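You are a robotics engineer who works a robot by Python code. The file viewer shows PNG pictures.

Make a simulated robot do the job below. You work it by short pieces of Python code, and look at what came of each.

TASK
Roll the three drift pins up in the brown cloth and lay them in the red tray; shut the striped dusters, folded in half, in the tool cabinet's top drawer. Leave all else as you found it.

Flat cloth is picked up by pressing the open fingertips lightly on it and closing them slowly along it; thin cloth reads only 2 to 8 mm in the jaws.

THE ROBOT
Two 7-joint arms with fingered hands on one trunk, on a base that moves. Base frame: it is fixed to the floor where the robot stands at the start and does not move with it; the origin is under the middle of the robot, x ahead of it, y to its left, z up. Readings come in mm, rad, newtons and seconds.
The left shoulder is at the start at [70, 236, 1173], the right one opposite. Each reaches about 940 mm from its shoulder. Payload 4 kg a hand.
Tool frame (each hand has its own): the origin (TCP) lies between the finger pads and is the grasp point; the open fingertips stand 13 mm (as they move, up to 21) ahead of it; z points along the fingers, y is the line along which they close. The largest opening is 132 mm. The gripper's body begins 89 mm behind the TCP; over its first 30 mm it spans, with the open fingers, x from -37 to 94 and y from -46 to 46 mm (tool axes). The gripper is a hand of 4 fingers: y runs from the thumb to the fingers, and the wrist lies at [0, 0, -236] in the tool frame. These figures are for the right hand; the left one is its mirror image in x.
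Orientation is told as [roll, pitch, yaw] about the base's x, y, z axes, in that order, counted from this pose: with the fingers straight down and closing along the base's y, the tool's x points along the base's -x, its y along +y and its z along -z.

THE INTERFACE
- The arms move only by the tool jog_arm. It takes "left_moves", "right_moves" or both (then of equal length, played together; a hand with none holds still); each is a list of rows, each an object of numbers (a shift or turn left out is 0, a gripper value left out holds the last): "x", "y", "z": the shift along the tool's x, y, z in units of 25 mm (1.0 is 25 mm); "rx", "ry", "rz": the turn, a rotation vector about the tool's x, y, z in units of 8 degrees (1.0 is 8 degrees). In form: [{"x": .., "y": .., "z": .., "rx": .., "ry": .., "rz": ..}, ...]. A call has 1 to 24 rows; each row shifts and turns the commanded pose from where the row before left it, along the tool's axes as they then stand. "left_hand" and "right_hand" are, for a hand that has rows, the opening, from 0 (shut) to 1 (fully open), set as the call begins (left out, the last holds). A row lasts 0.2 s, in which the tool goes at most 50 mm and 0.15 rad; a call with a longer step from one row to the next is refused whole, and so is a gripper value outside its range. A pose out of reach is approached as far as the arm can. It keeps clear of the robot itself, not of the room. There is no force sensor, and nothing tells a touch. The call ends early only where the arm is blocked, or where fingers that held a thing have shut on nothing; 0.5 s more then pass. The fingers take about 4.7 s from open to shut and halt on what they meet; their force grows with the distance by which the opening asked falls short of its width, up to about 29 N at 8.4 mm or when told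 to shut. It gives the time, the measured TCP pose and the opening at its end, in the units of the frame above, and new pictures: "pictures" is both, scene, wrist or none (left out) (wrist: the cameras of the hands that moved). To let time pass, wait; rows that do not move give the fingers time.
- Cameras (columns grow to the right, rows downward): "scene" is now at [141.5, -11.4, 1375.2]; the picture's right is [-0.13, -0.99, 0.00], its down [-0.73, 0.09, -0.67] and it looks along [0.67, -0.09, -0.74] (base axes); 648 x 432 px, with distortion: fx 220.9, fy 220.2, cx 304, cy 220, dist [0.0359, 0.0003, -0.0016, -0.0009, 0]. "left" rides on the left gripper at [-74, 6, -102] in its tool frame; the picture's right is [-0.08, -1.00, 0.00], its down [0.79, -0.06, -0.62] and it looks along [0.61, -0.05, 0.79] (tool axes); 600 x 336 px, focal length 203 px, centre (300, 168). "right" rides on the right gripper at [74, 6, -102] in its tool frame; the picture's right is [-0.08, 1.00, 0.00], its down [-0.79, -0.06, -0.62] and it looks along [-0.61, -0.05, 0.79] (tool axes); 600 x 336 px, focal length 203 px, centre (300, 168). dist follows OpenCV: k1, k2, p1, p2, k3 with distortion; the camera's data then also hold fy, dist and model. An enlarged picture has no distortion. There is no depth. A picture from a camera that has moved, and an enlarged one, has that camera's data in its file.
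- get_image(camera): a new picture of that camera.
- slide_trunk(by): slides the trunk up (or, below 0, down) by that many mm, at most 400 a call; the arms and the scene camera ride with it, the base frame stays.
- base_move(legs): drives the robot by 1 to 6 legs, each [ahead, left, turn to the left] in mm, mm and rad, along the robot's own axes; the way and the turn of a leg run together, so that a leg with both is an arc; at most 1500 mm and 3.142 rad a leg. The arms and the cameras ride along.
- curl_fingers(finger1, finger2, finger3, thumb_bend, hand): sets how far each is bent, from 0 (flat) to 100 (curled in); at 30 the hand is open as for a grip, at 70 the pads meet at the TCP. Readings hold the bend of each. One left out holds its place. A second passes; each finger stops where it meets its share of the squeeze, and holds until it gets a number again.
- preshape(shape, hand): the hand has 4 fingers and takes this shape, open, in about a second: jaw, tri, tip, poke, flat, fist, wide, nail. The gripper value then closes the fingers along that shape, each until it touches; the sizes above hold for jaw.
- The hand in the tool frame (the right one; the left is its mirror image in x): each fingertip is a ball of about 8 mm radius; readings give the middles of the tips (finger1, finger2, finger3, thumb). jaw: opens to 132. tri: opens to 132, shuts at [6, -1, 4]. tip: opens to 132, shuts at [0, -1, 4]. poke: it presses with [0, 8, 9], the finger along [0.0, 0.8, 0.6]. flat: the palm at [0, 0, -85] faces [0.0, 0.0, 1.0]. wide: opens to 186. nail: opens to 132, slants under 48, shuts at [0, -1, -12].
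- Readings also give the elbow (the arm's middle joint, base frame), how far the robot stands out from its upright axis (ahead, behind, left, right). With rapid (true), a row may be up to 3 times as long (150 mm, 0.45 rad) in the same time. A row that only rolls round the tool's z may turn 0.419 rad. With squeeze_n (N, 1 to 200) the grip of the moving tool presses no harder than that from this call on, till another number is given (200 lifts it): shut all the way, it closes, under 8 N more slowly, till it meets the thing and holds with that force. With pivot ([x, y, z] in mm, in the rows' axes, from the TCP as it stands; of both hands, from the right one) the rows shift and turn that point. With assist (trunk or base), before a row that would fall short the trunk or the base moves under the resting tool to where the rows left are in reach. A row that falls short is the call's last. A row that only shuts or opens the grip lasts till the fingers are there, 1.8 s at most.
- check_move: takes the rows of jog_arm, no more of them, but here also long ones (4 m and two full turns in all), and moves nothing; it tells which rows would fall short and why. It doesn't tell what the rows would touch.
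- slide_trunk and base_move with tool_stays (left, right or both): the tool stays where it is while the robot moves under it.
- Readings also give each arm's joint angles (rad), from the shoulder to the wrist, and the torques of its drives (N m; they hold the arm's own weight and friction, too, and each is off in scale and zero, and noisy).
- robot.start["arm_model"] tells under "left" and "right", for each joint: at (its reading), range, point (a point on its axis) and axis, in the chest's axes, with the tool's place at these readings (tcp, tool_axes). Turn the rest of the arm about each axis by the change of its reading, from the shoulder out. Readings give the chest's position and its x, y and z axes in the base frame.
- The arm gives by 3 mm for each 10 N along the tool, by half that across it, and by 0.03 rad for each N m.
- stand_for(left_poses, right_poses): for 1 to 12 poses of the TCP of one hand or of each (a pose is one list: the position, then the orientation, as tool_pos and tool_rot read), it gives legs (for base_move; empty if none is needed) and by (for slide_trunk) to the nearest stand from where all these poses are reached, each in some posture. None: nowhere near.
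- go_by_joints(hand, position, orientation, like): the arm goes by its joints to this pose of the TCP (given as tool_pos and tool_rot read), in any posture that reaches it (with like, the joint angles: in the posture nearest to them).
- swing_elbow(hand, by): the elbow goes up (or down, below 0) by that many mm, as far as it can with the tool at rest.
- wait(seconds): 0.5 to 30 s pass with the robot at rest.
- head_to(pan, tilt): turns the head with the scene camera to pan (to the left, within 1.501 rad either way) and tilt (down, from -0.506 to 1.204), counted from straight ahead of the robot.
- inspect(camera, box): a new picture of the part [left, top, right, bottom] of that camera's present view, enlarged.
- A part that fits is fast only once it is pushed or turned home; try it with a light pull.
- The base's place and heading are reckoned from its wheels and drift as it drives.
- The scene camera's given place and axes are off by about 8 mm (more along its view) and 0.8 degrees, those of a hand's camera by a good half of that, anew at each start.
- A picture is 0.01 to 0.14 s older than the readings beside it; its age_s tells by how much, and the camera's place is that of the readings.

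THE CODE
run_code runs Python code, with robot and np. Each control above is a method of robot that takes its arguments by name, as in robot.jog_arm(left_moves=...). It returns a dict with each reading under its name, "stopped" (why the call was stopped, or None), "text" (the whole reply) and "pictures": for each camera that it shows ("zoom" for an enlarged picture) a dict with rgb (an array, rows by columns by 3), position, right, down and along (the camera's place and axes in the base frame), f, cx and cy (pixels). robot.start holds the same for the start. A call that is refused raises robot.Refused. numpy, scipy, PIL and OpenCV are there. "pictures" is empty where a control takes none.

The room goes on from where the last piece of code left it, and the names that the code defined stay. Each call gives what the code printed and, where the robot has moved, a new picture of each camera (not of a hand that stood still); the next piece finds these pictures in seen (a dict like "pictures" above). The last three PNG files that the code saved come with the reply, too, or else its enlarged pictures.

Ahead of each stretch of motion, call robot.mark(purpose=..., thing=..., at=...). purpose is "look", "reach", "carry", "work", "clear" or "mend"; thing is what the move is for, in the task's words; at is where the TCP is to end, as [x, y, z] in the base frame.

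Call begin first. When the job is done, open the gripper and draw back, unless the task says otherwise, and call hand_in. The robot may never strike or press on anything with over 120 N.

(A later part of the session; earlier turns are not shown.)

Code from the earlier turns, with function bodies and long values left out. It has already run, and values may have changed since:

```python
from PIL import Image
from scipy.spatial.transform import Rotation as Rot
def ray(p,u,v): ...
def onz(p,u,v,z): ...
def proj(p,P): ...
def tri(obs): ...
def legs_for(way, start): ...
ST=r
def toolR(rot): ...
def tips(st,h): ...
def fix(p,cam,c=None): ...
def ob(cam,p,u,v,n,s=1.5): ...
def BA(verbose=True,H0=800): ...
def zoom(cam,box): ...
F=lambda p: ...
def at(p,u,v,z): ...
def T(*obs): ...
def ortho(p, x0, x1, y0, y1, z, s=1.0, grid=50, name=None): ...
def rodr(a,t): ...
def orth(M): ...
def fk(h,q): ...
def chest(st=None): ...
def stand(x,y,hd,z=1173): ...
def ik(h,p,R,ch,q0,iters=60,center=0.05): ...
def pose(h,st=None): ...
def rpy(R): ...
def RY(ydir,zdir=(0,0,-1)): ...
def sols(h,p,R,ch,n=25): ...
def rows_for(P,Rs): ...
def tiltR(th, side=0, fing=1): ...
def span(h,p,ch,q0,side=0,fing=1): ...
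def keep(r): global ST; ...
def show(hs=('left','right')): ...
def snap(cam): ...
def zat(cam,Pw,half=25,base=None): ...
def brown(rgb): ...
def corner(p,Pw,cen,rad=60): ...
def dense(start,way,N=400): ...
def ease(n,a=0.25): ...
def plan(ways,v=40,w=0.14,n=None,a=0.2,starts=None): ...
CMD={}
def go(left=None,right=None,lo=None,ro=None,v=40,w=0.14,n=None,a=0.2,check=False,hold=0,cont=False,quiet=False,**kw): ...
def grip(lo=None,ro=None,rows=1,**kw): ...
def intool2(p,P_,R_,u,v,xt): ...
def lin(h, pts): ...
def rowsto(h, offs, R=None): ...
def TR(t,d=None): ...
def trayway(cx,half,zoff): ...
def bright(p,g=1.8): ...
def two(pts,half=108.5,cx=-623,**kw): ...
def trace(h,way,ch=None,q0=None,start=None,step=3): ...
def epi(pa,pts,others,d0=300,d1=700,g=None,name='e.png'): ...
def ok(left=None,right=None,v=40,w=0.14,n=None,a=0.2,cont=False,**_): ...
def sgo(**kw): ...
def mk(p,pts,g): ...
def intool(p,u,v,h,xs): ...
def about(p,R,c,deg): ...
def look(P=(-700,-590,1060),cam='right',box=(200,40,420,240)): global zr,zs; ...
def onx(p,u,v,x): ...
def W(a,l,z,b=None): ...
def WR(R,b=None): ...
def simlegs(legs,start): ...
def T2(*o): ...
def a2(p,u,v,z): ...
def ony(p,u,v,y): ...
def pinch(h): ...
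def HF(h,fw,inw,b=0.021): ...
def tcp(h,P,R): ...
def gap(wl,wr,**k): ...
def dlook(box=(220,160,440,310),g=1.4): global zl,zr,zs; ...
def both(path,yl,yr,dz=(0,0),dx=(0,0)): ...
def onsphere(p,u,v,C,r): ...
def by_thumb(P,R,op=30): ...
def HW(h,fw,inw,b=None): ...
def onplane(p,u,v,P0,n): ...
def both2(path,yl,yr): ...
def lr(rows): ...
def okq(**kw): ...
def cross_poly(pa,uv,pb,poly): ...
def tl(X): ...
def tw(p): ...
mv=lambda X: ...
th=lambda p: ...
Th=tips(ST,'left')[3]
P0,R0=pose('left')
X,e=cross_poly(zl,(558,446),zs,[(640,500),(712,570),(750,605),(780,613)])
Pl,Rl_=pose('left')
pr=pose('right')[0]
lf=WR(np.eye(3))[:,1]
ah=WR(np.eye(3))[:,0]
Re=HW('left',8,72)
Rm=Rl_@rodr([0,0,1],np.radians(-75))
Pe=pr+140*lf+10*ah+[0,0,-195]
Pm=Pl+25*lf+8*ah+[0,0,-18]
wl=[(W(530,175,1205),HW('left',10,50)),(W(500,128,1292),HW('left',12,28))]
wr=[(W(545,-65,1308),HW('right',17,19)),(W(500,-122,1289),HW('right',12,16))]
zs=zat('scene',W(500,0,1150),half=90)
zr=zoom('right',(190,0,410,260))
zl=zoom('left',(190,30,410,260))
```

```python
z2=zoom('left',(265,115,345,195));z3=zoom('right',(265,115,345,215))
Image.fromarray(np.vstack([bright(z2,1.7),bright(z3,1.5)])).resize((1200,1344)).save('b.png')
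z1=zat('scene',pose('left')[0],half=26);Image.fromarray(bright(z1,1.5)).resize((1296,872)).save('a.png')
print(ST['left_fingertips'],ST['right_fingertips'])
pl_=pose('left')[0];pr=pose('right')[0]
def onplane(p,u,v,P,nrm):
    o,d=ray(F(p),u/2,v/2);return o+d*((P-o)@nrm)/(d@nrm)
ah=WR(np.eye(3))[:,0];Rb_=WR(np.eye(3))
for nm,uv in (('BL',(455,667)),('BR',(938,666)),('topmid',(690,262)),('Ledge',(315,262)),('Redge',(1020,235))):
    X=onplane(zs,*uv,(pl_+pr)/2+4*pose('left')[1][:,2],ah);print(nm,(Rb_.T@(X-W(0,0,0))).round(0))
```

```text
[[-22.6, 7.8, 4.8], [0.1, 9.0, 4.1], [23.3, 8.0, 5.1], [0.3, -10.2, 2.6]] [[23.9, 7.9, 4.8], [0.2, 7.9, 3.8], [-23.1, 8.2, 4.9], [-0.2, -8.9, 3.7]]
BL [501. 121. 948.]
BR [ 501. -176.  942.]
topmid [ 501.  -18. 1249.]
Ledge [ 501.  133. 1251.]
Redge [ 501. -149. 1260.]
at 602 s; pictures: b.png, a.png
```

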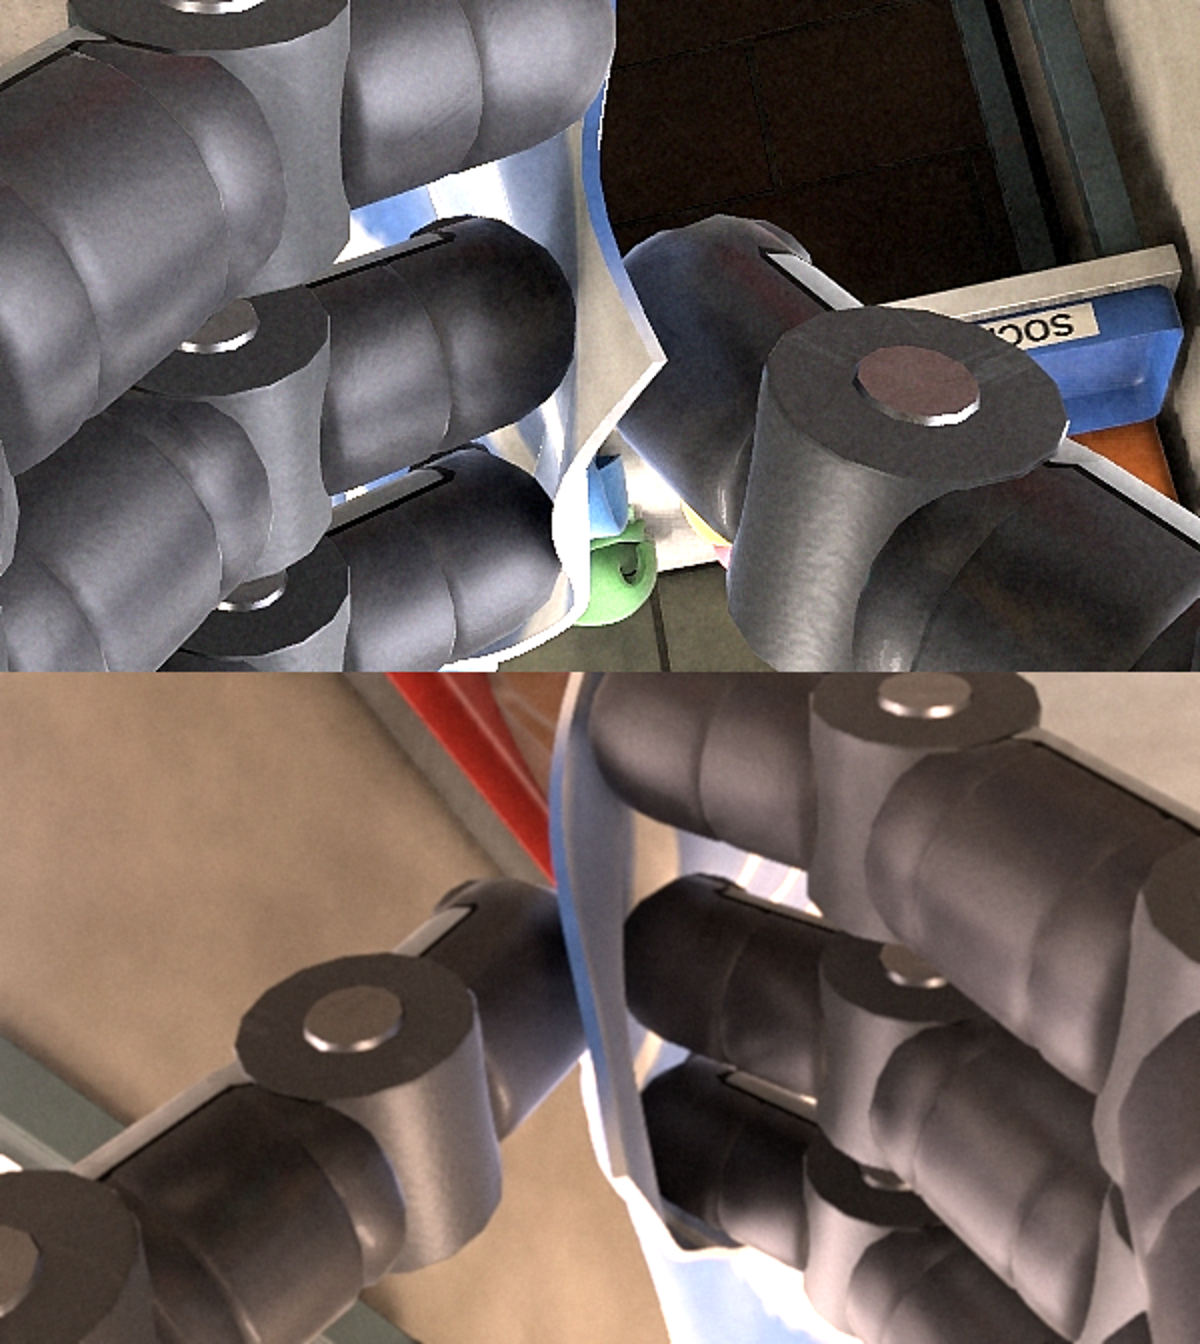

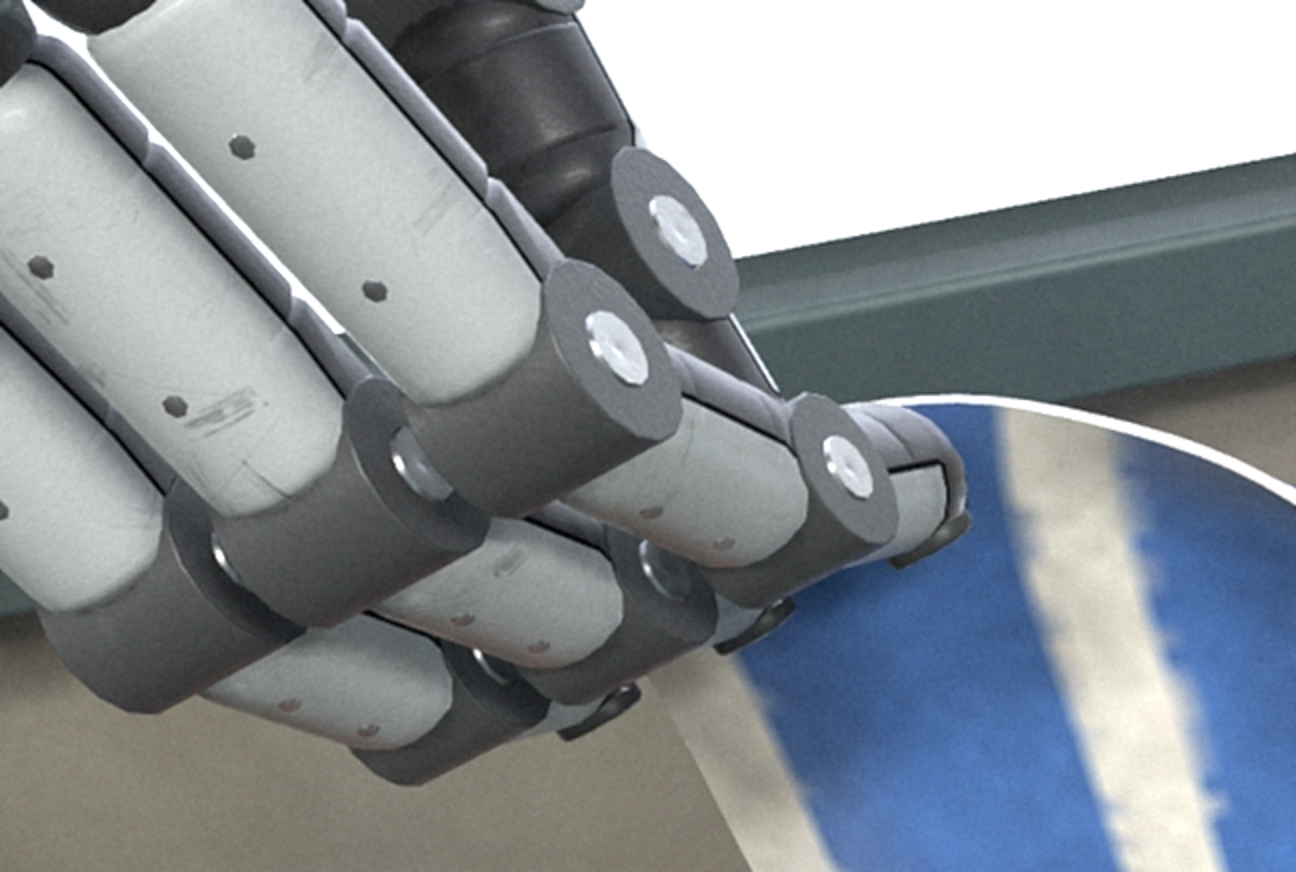

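```python
b0=ST['robot x, y, heading']
for bt in ((-85,50,-0.15),(-85,50,-0.3)):
    legs=legs_for([(-470,95,-0.8),bt],b0);tr=simlegs(legs,b0)
    print(np.round(legs,2),'min leg dist',np.min(np.hypot(tr[:,0]+217,tr[:,1]+288)).round(0))
    ch=stand(*bt,z=1300)
    path=[(372,1200,8,6),(420,1130,12,4),(535,1020,18,3),(495,972,24,3),(455,928,30,3),(414,901,36,3),(398,881,40,3)]
    w=both(path,-95,-350)
    for h in ('left','right'):
        p,R=pose(h);Rb=rodr([0,0,1],bt[2]-b0[2]);p2=Rb@(p-np.array([b0[0],b0[1],0]))+np.array([bt[0],bt[1],0])
        trace(h,w[h],ch=ch,start=(p2,Rb@R))
print([l for l in ST['text'].split('\n') if 'stands out' in l or 'ahead' in l][:3])
```

```text
[[-100.47  263.12    1.16]
 [ 369.43  138.48    0.65]] min leg dist 325.0
left worst 0.0 margin 0.07 q [ 1.57 -0.27 -2.12  1.67 -1.39 -0.66  0.68] elbow [ 326.  107. 1285.]
right worst 0.0 margin 0.02 q [ 0.94  1.35 -1.51  2.07 -0.37 -0.53 -1.44] elbow [ -14. -534. 1240.]
[[-100.47  263.12    1.16]
 [ 355.43  164.58    0.5 ]] min leg dist 331.0
left worst 0.0 margin 0.08 q [ 1.65 -0.2  -2.22  1.79 -1.38 -0.59  0.88] elbow [ 345.   66. 1310.]
right worst 0.0 margin 0.15 q [ 0.97  1.13 -1.43  1.97 -0.51 -0.53 -1.46] elbow [ -35. -527. 1205.]
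['stands out: [550.0, 290.0, 560.0, 500.0]']
at 602 s; pictures: none, as the robot has not moved
```

```python
robot.mark(purpose='carry',thing='blue striped duster',at=[380,-220,1305])
sgo(left=[(W(500,128,1310),HW('left',14,22))],right=[(W(500,-125,1308),HW('right',14,16))],n=3,cont=True)
r=keep(robot.base_move(legs=legs));CMD.clear();show()
keep(robot.wait(seconds=1.0))
zs=zoom('scene',(150,120,480,340));Image.fromarray(bright(zs,1.4)).resize((1296,872)).save('a.png')
```

```text
left 3 rows -> [-768.4 -555.4 1310.5] err [0.1 0.7 0.5] 0.006 open 14.1 q [ 2.45  0.8  -1.78  1.92 -1.27  0.64 -0.21]
right 3 rows -> [-1001.7  -461.3  1307.8] err [ 0.7 -1.6 -0.2] 0.004 open 13.9 q [ 2.58  0.66 -1.96  1.9  -1.18  0.68 -0.18]
left [ 428.1   59.9 1310. ] z [ 0.13 -0.41 -0.9 ] y [-0.96  0.17 -0.21] open 14.1 q [ 2.45  0.8  -1.78  1.92 -1.27  0.64 -0.21]
right [ 365.4 -184.  1307.8] z [ 0.29  0.2  -0.94] y [-0.92  0.31 -0.22] open 13.9 q [ 2.58  0.66 -1.96  1.9  -1.18  0.68 -0.18]
t 610.1 base [-89.2, 61.7, -0.259] chest [-83.2, 60.7, 1299.6]
at 612 s; pictures: scene, right, left, a.png
```

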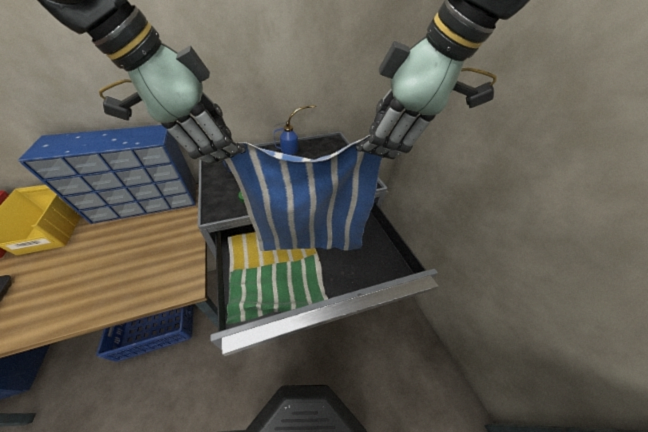

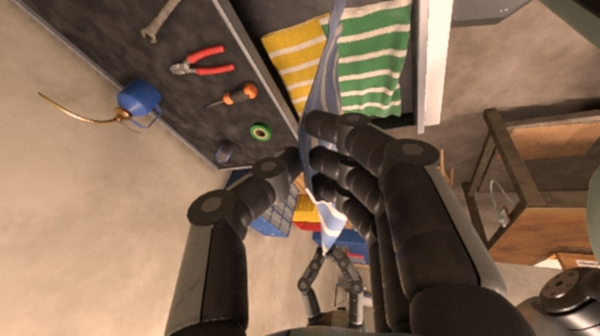

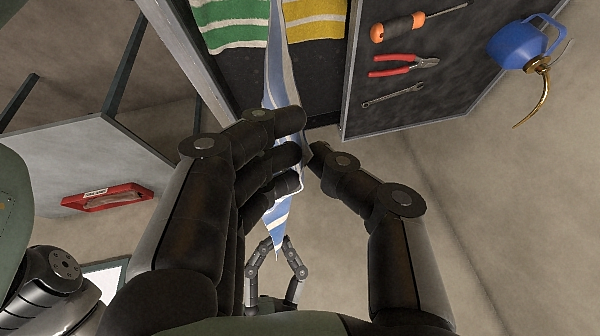

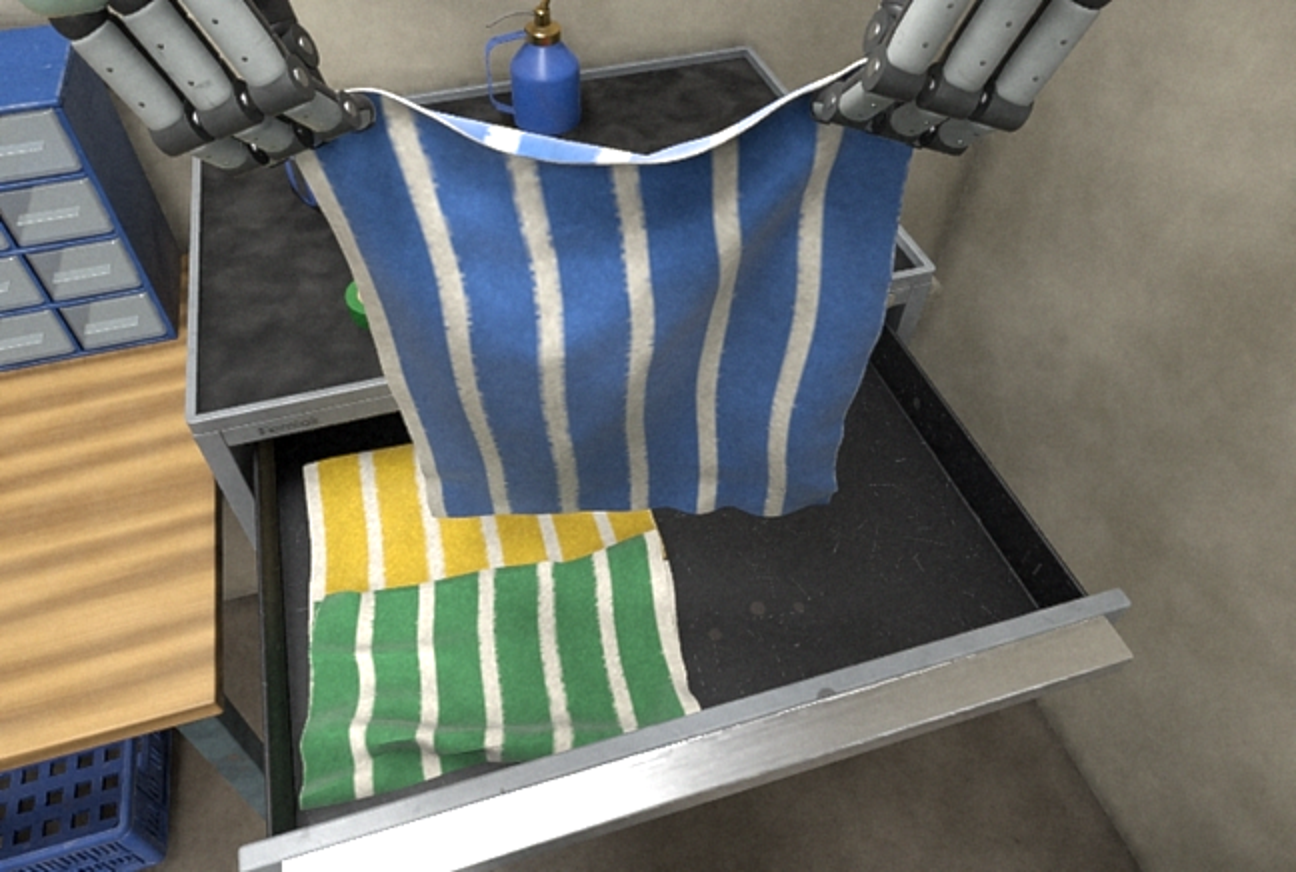

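```python
for nm,uv,z in (('panel L in',(240,848),930),('panel R in',(1120,590),930),('floor R near',(1035,608),853),('floor R far',(875,365),853),('wall R near',(1086,595),915),('wall R far',(893,332),915),('green R near',(700,712),858),('green R far',(657,532),862),('green R mid',(668,560),858),('yellow R',(652,510),858),('cab L',(190,420),970),('cab R',(933,270),970),('handle R',(1131,656),929),('handle R2',(1102,617),929),('wall L',(268,830),915),('wall L far',(260,450),915)):
    print(nm,a2(zs,*uv,z))
zl=snap('left');zr=snap('right')
print('left cam: green R edge',at(zl,268,47,858).round(0),at(zl,210,52,858).round(0),'yellow',at(zl,345,39,858).round(0),'floor R',at(zl,315,113,853).round(0))
print('hem',T((zs,440/2,517/2),(zl,272,0)) if False else '')
zk=zoom('scene',(355,165,405,205));Image.fromarray(bright(zk,1.5)).save('b.png')
```

```text
panel L in [256.7 198.3 930. ]
panel R in [ 261.1 -429.9  930. ]
floor R near [ 293.6 -411.7  853. ]
floor R far [ 580.4 -414.   853. ]
wall R near [ 269.9 -414.2  915. ]
wall R far [ 566.1 -410.2  915. ]
green R near [ 285.1 -115.   858. ]
green R far [ 443.5 -132.3  862. ]
green R mid [ 416.6 -133.5  858. ]
yellow R [ 469.  -136.1  858. ]
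cab L [582.2 222.8 970. ]
cab R [ 584.  -446.7  970. ]
handle R [ 215.  -404.7  929. ]
handle R2 [ 246.3 -404.   929. ]
wall L [268.  185.7 915. ]
wall L far [584.  183.8 915. ]
left cam: green R edge [ 401. -137.  858.] [ 261. -120.  858.] yellow [ 599. -159.  858.] floor R [ 510. -413.  853.]
hem
at 613 s; pictures: b.png
```

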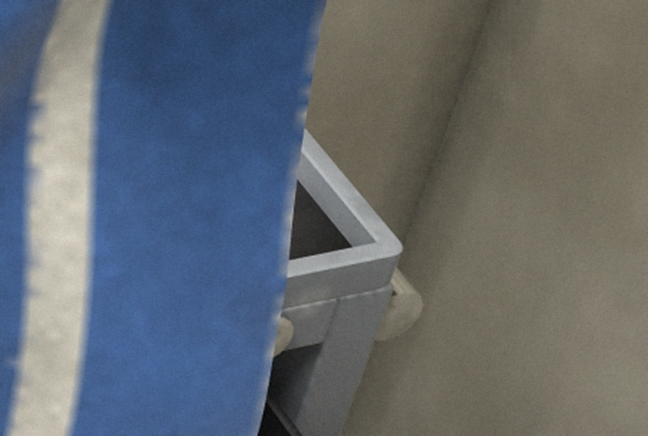

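```python
def lr2(rows,il=9,ir=3):
    wl=[(tcp('left',l_,HF('left',f,il,0.003)),HF('left',f,il,0.003)) for l_,r_,f in rows]
    wr=[(tcp('right',r_,HF('right',f,ir,0.003)),HF('right',f,ir,0.003)) for l_,r_,f in rows]
    return dict(left=wl,right=wr)
w1=lr2([((400,-50,1295),(380,-300,1290),12),((385,-108,1222),(385,-363,1212),12)],il=14,ir=6)
print(gap(w1['left'],w1['right'],v=20))
full=lr2([((385,-108,1222),(385,-363,1212),12),((440,-108,1125),(440,-363,1115),14),((534,-108,1028),(534,-363,1020),18),((490,-108,977),(493,-363,972),24),((448,-108,932),(453,-363,928),30),((424,-108,905),(430,-363,901),36),((404,-108,887),(412,-363,881),40)])
print(okq(left=w1['left']+full['left'],right=w1['right']+full['right']))
g=gap(w1['left'],w1['right'],v=20);assert g.max()<260
robot.mark(purpose='carry',thing='blue striped duster',at=[385,-363,1212])
sgo(**w1,v=20)
keep(robot.wait(seconds=1.0))
zs=zoom('scene',(250,130,480,320));Image.fromarray(bright(zs,1.5)).resize((1296,872)).save('a.png')
zl=snap('left');zr=snap('right');Image.fromarray(np.vstack([bright(zl,1.5),bright(zr,1.3)])).resize((1200,1344)).save('b.png')
```

```text
[249. 249. 249. 249. 249. 250. 251. 252. 252. 253. 254. 254. 255. 255.]
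(True, '')
left 13 rows -> [ 385.5 -107.3 1225.7] err [ 1.3 -0.2 -0.1] 0.004 open 14.1 q [ 2.37  0.24 -1.83  1.83 -1.12  0.45  0.41]
right 13 rows -> [ 385.  -363.4 1216.3] err [0.8 0.  0.4] 0.003 open 13.9 q [ 2.54  0.76 -2.32  1.72 -1.21  0.61 -0.94]
at 618 s; pictures: scene, right, left, a.png, b.png
```

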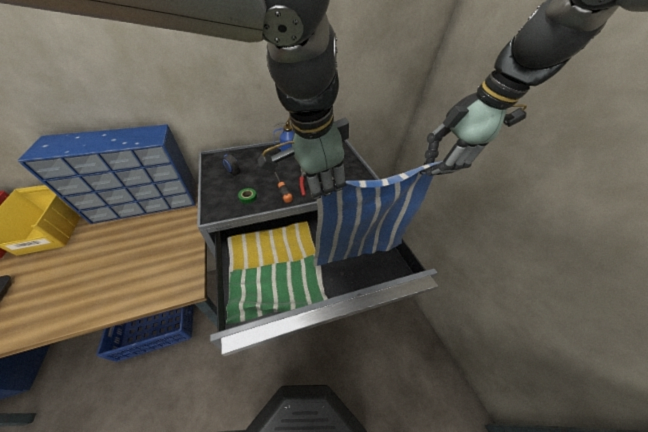

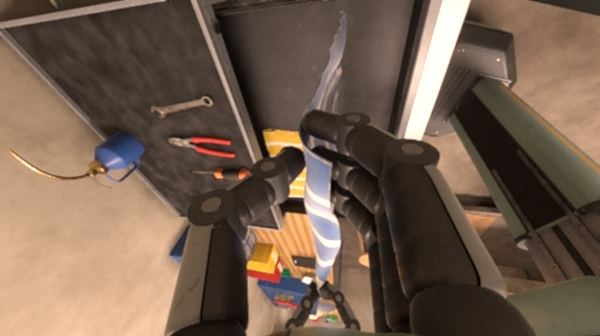

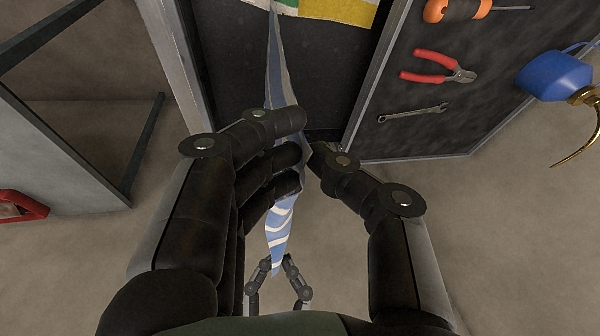

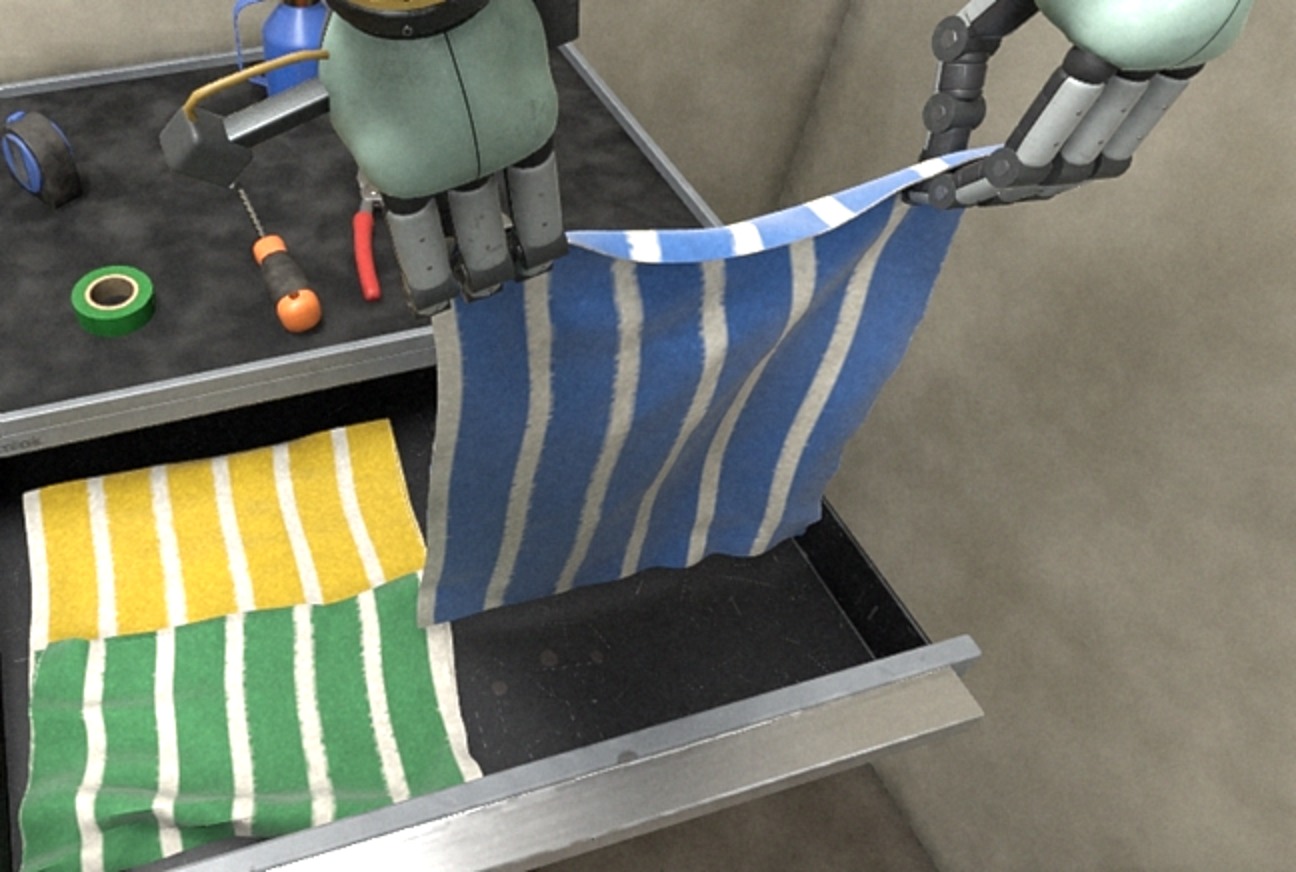

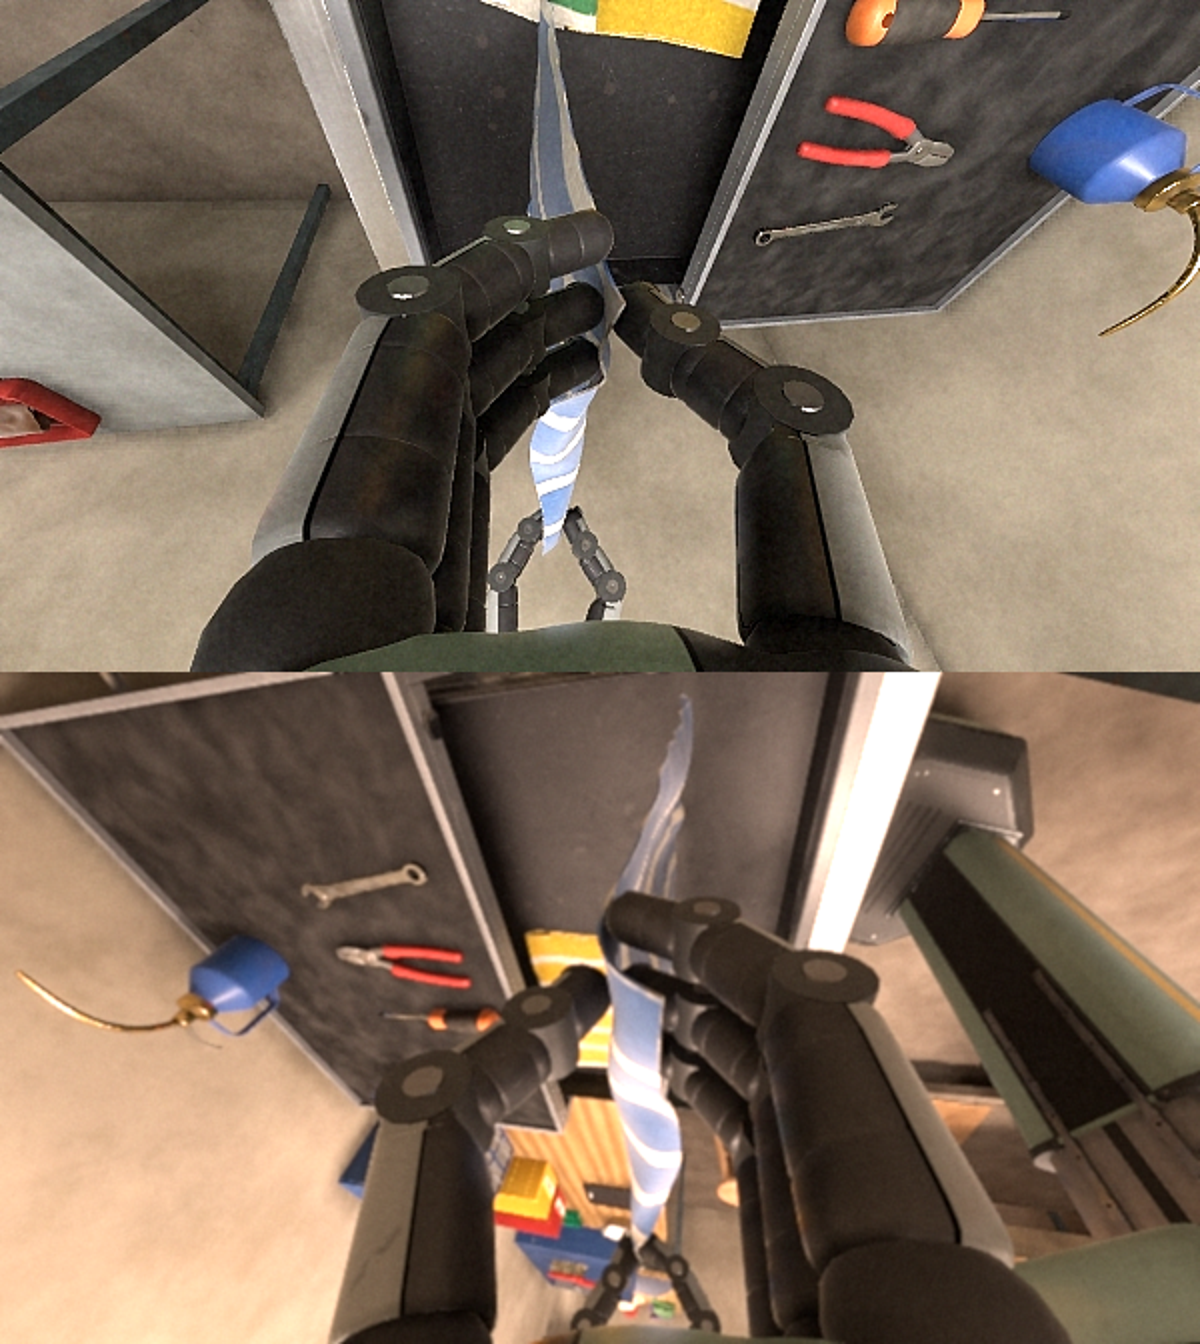

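```python
print('BR',T2((zs,822,518),(zr,684,696-672)))
print('BL',[a2(zs,418,627,z) for z in (875,885,895)],[a2(zl,545,2,z) for z in (875,885,895)])
print('wall floor (right cam)',a2(zr,500,700-672,853),a2(zr,600,685-672,853),'yellow edge',a2(zr,560,934-672,858))
```

```text
BR (array([ 378.904, -401.439,  914.26 ]), array([2., 2.]))
BL [array([ 393.3, -104.8,  875. ]), array([ 388. , -102.8,  885. ]), array([ 382.6, -100.8,  895. ])] [array([ 398.6, -115.8,  875. ]), array([ 397.6, -113.5,  885. ]), array([ 396.7, -111.1,  895. ])]
wall floor (right cam) [ 556.5 -404.3  853. ] [ 458.1 -407.   853. ] yellow edge [ 543.1 -142.3  858. ]
at 618 s; pictures: none, as the robot has not moved
```

```python
z1=zoom('scene',(305,215,425,295));Image.fromarray(bright(z1,1.9)).resize((1296,872)).save('a.png')
z2=zoom('right',(280,0,400,90));z3=zoom('right',(270,110,370,200))
Image.fromarray(np.vstack([bright(z2,1.4),bright(z3,1.4)])).resize((1200,1344)).save('b.png')
z4=zat('scene',pose('right')[0],half=22);Image.fromarray(bright(z4,1.5)).resize((972,654)).save('e.png')
```

```text
at 618 s; pictures: a.png, b.png, e.png
```

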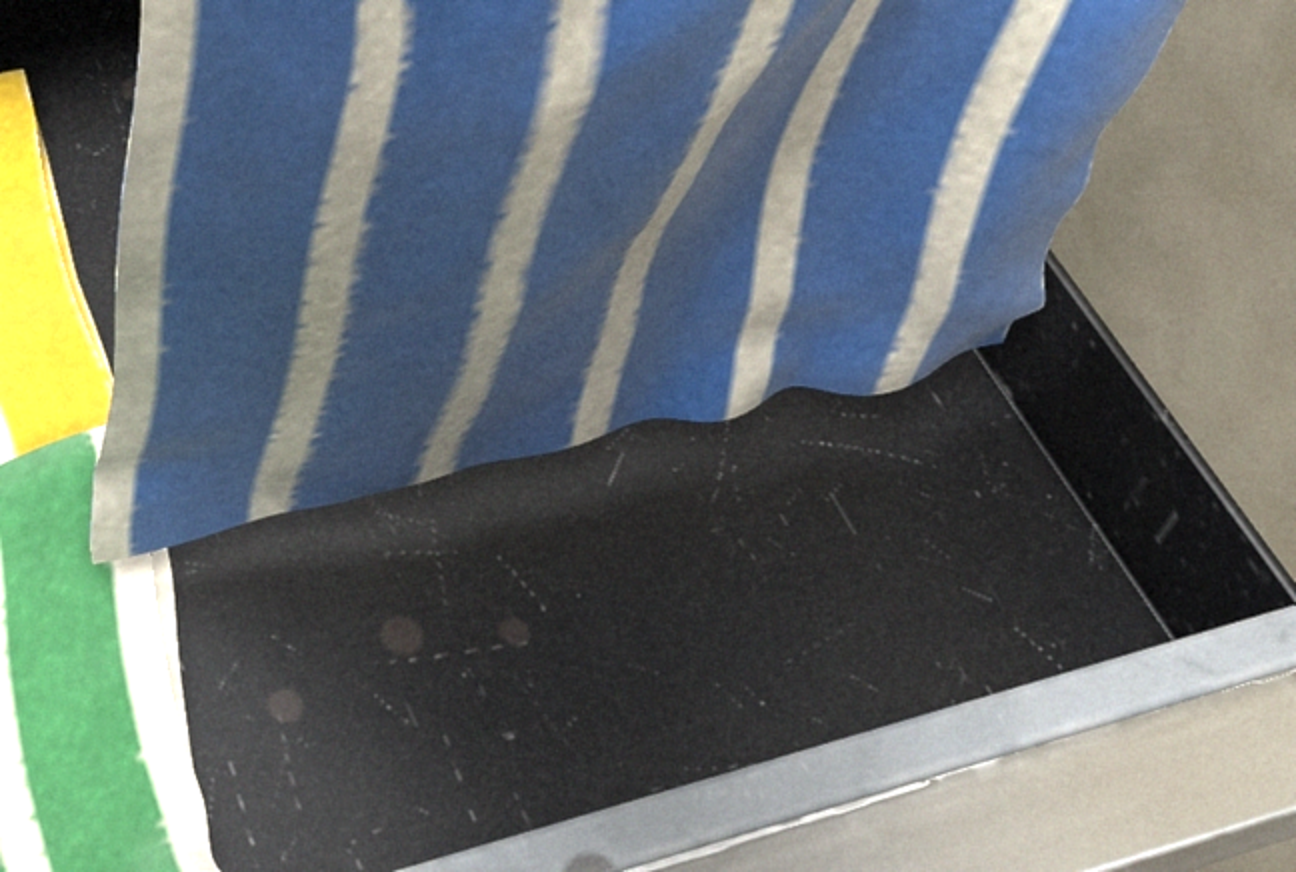

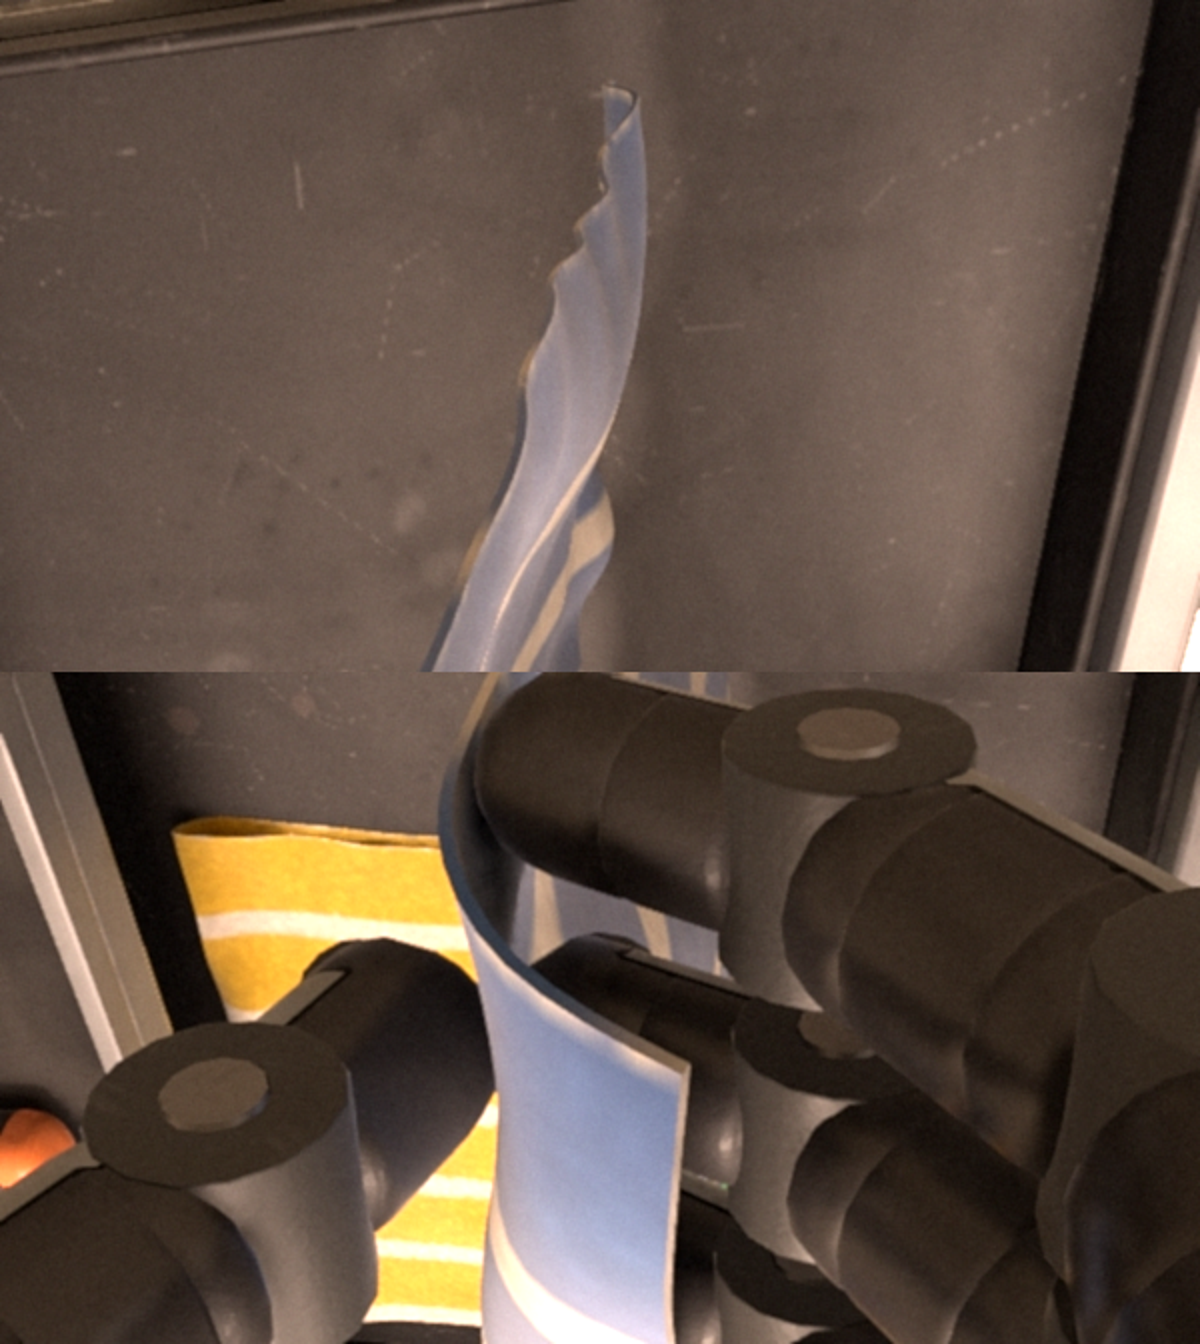

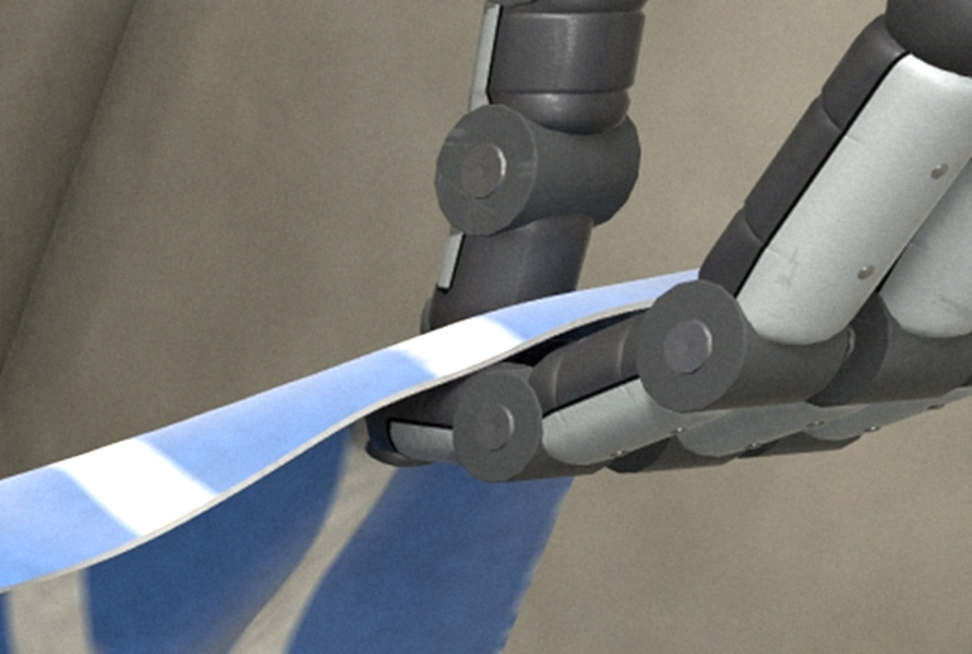

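```python
print('BR',T2((z1,1003,343),(z2,605,88)),'ripple',T2((z1,1044,303),(z2,637,97)))
print('spots',T2((z1,402,635),(z3,182,722-672)),T2((z1,513,632),(z3,303,707-672)))
print([onx(F(z1),u/2,v/2,388).round(0) for u,v in ((92,562),(270,517),(435,480),(590,442),(745,412),(890,393),(1003,343))])
```

```text
BR (array([ 382.732, -398.356,  888.665]), array([1.4, 1.4])) ripple (array([ 375.905, -399.268,  917.514]), array([0.1, 0.1]))
spots (array([ 467.674, -207.335,  854.249]), array([102.4, 102.4])) (array([ 435.388, -224.526,  869.912]), array([87.5, 87.5]))
[array([ 388., -106.,  913.]), array([ 388., -160.,  912.]), array([ 388., -213.,  907.]), array([ 388., -264.,  905.]), array([ 388., -318.,  898.]), array([ 388., -373.,  885.]), array([ 388., -409.,  897.])]
at 618 s; pictures: none, as the robot has not moved
```

```python
robot.mark(purpose='work',thing='blue striped duster',at=[535,-360,1020])
w1=lr2([((374,-104,1194),(378,-360,1180),12),((386,-104,1168),(390,-360,1155),12),((436,-104,1118),(438,-360,1107),14),((486,-104,1070),(486,-360,1060),16)],il=10,ir=3)
g=gap(w1['left'],w1['right'],v=16);print(g);assert g.max()<260
sgo(**w1,v=16,cont=True)
zs=zoom('scene',(280,170,450,310));Image.fromarray(bright(zs,1.6)).resize((1296,872)).save('a.png')
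zl=snap('left');zr=snap('right');Image.fromarray(np.vstack([bright(zl,1.5),bright(zr,1.3)])).resize((1200,1344)).save('b.png')
```

```text
[255. 255. 256. 256. 256. 256. 256. 256. 256. 256. 256. 256. 256. 256. 256. 256.]
left 15 rows -> [ 486.5 -103.3 1073.4] err [ 1.6  0.  -0.4] 0.006 open 14.1 q [ 2.11  0.15 -2.08  1.66 -0.99  0.18  0.24]
right 15 rows -> [ 485.5 -360.7 1064.4] err [ 0.6 -0.5  0.6] 0.006 open 13.9 q [ 2.06  0.68 -2.16  1.52 -1.04  0.28 -0.96]
at 622 s; pictures: scene, right, left, a.png, b.png
```

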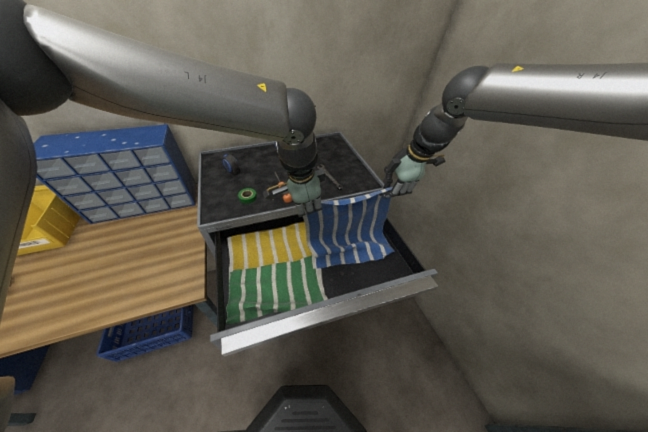

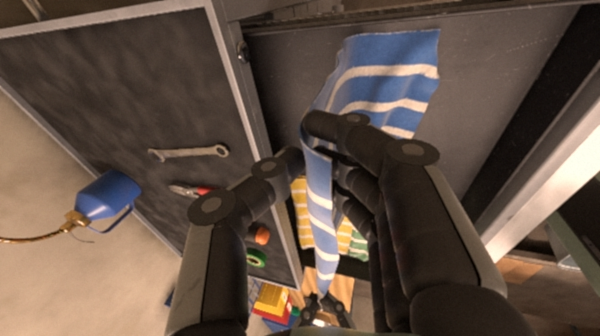

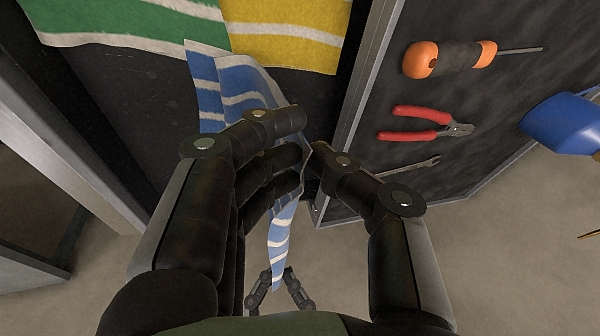

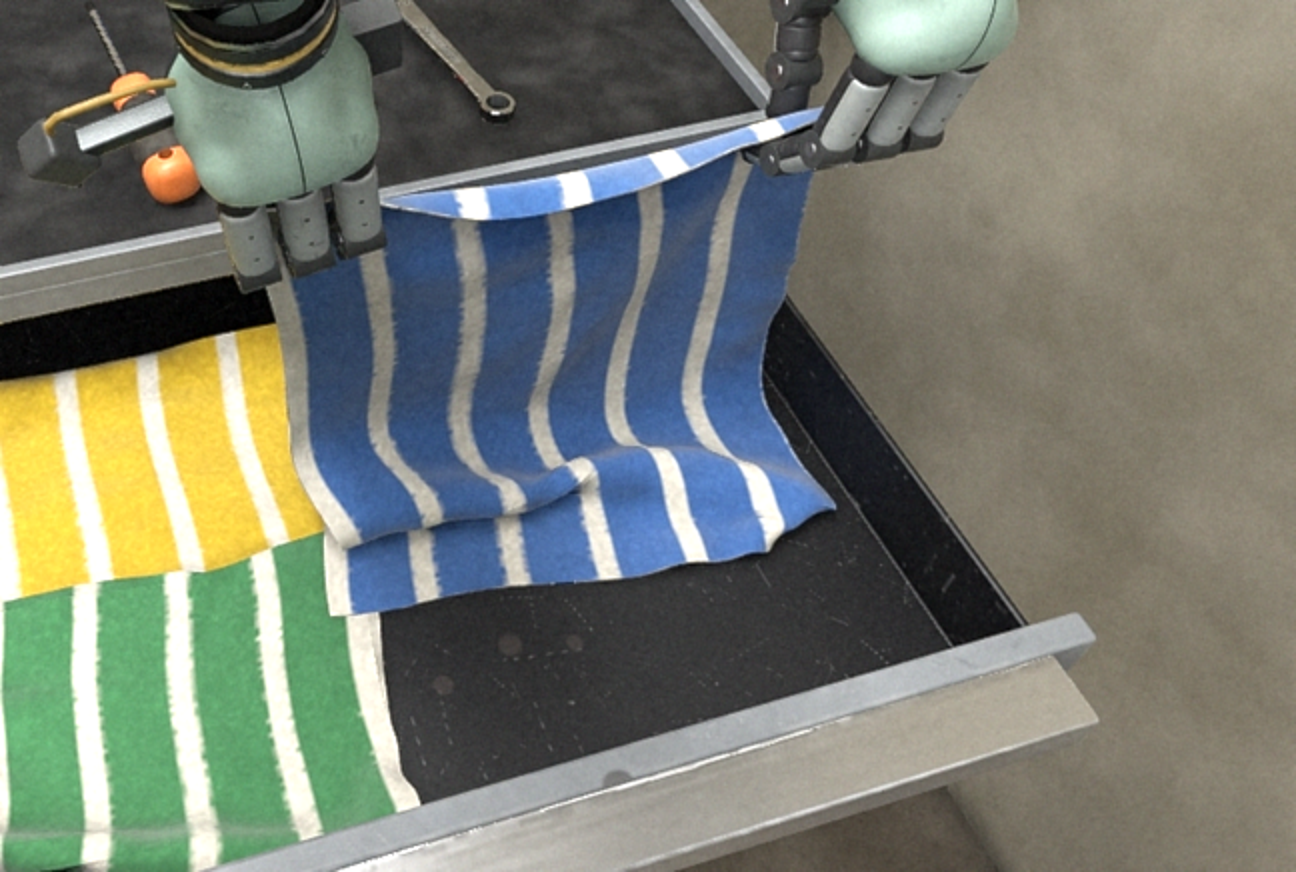

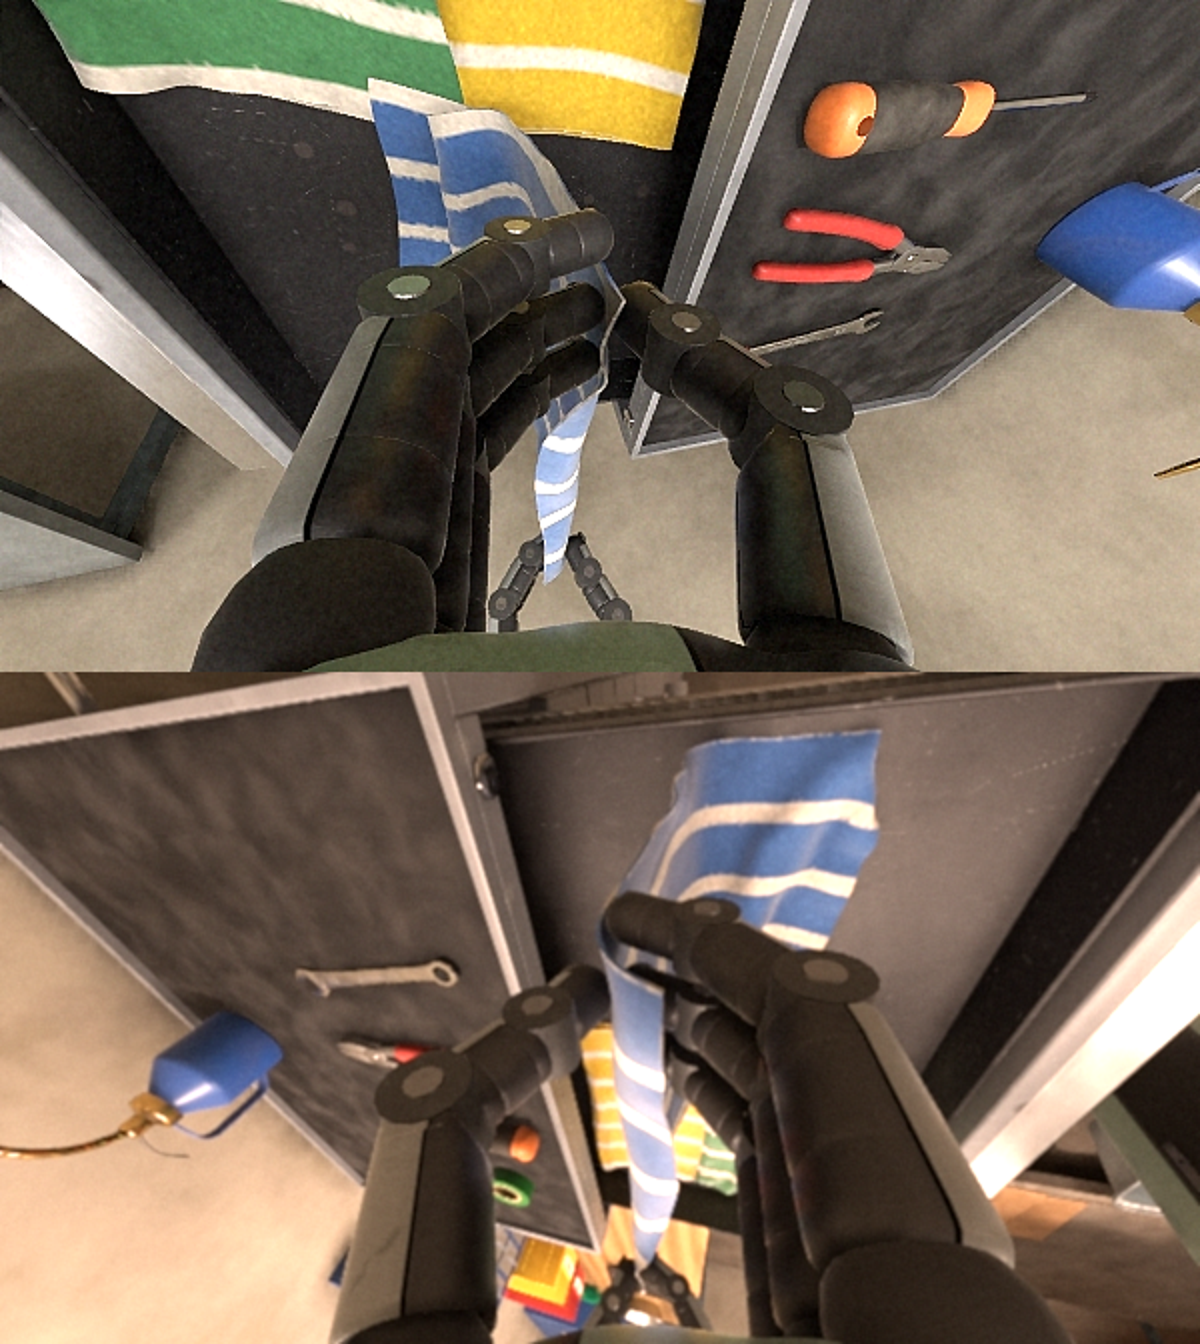

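```python
print('BL',T2((zs,330,615),(zl,368,78)),'BR',T2((zs,835,508),(zr,879,731-672)))
print('pleat L',T2((zs,345,547),(zl,431,135)),T2((zs,328,535),(zl,428,113)))
print('hem mid',a2(zs,517,584,855),a2(zs,697,561,855),'pleat mid',a2(zs,510,514,866),a2(zs,585,462,875))
print('touch R',a2(zr,695,745-672,858),'touch L',a2(zl,505,112,868))
```

```text
BL (array([ 396.377, -106.475,  857.599]), array([2.1, 2.1])) BR (array([ 382.635, -397.375,  857.929]), array([0.7, 0.7]))
pleat L (array([ 425.824, -126.81 ,  875.734]), array([6.1, 6.1])) (array([ 428.268, -114.658,  884.712]), array([2.3, 2.3]))
hem mid [ 387.4 -208.1  855. ] [ 373.7 -308.6  855. ] pleat mid [ 423.9 -217.5  866. ] [ 439.4 -268.   875. ]
touch R [ 483.  -395.8  858. ] touch L [ 473.8 -121.5  868. ]
at 622 s; pictures: none, as the robot has not moved
```

```python
robot.mark(purpose='mend',thing='blue striped duster',at=[460,-360,1124])
w1=lr2([((486,-104,1110),(474,-360,1096),15),((480,-104,1143),(460,-360,1124),14)],il=10,ir=3)
g=gap(w1['left'],w1['right'],v=16);print(g);assert g.max()<260
sgo(**w1,v=16,cont=True)
zs=zoom('scene',(280,170,450,310));Image.fromarray(bright(zs,1.6)).resize((1296,872)).save('a.png')
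zl=snap('left');zr=snap('right');Image.fromarray(np.vstack([bright(zl,1.5),bright(zr,1.3)])).resize((1200,1344)).save('b.png')
```

```text
[256. 256. 256. 257. 257. 257. 257.]
left 6 rows -> [ 480.2 -103.3 1146.5] err [ 1.2  0.  -0.3] 0.007 open 14.1 q [ 2.22  0.16 -2.02  1.62 -1.06  0.36  0.21]
right 6 rows -> [ 459.6 -360.2 1128. ] err [0.6 0.  0.1] 0.002 open 13.9 q [ 2.18  0.7  -2.13  1.56 -1.18  0.37 -0.97]
at 624 s; pictures: scene, right, left, a.png, b.png
```

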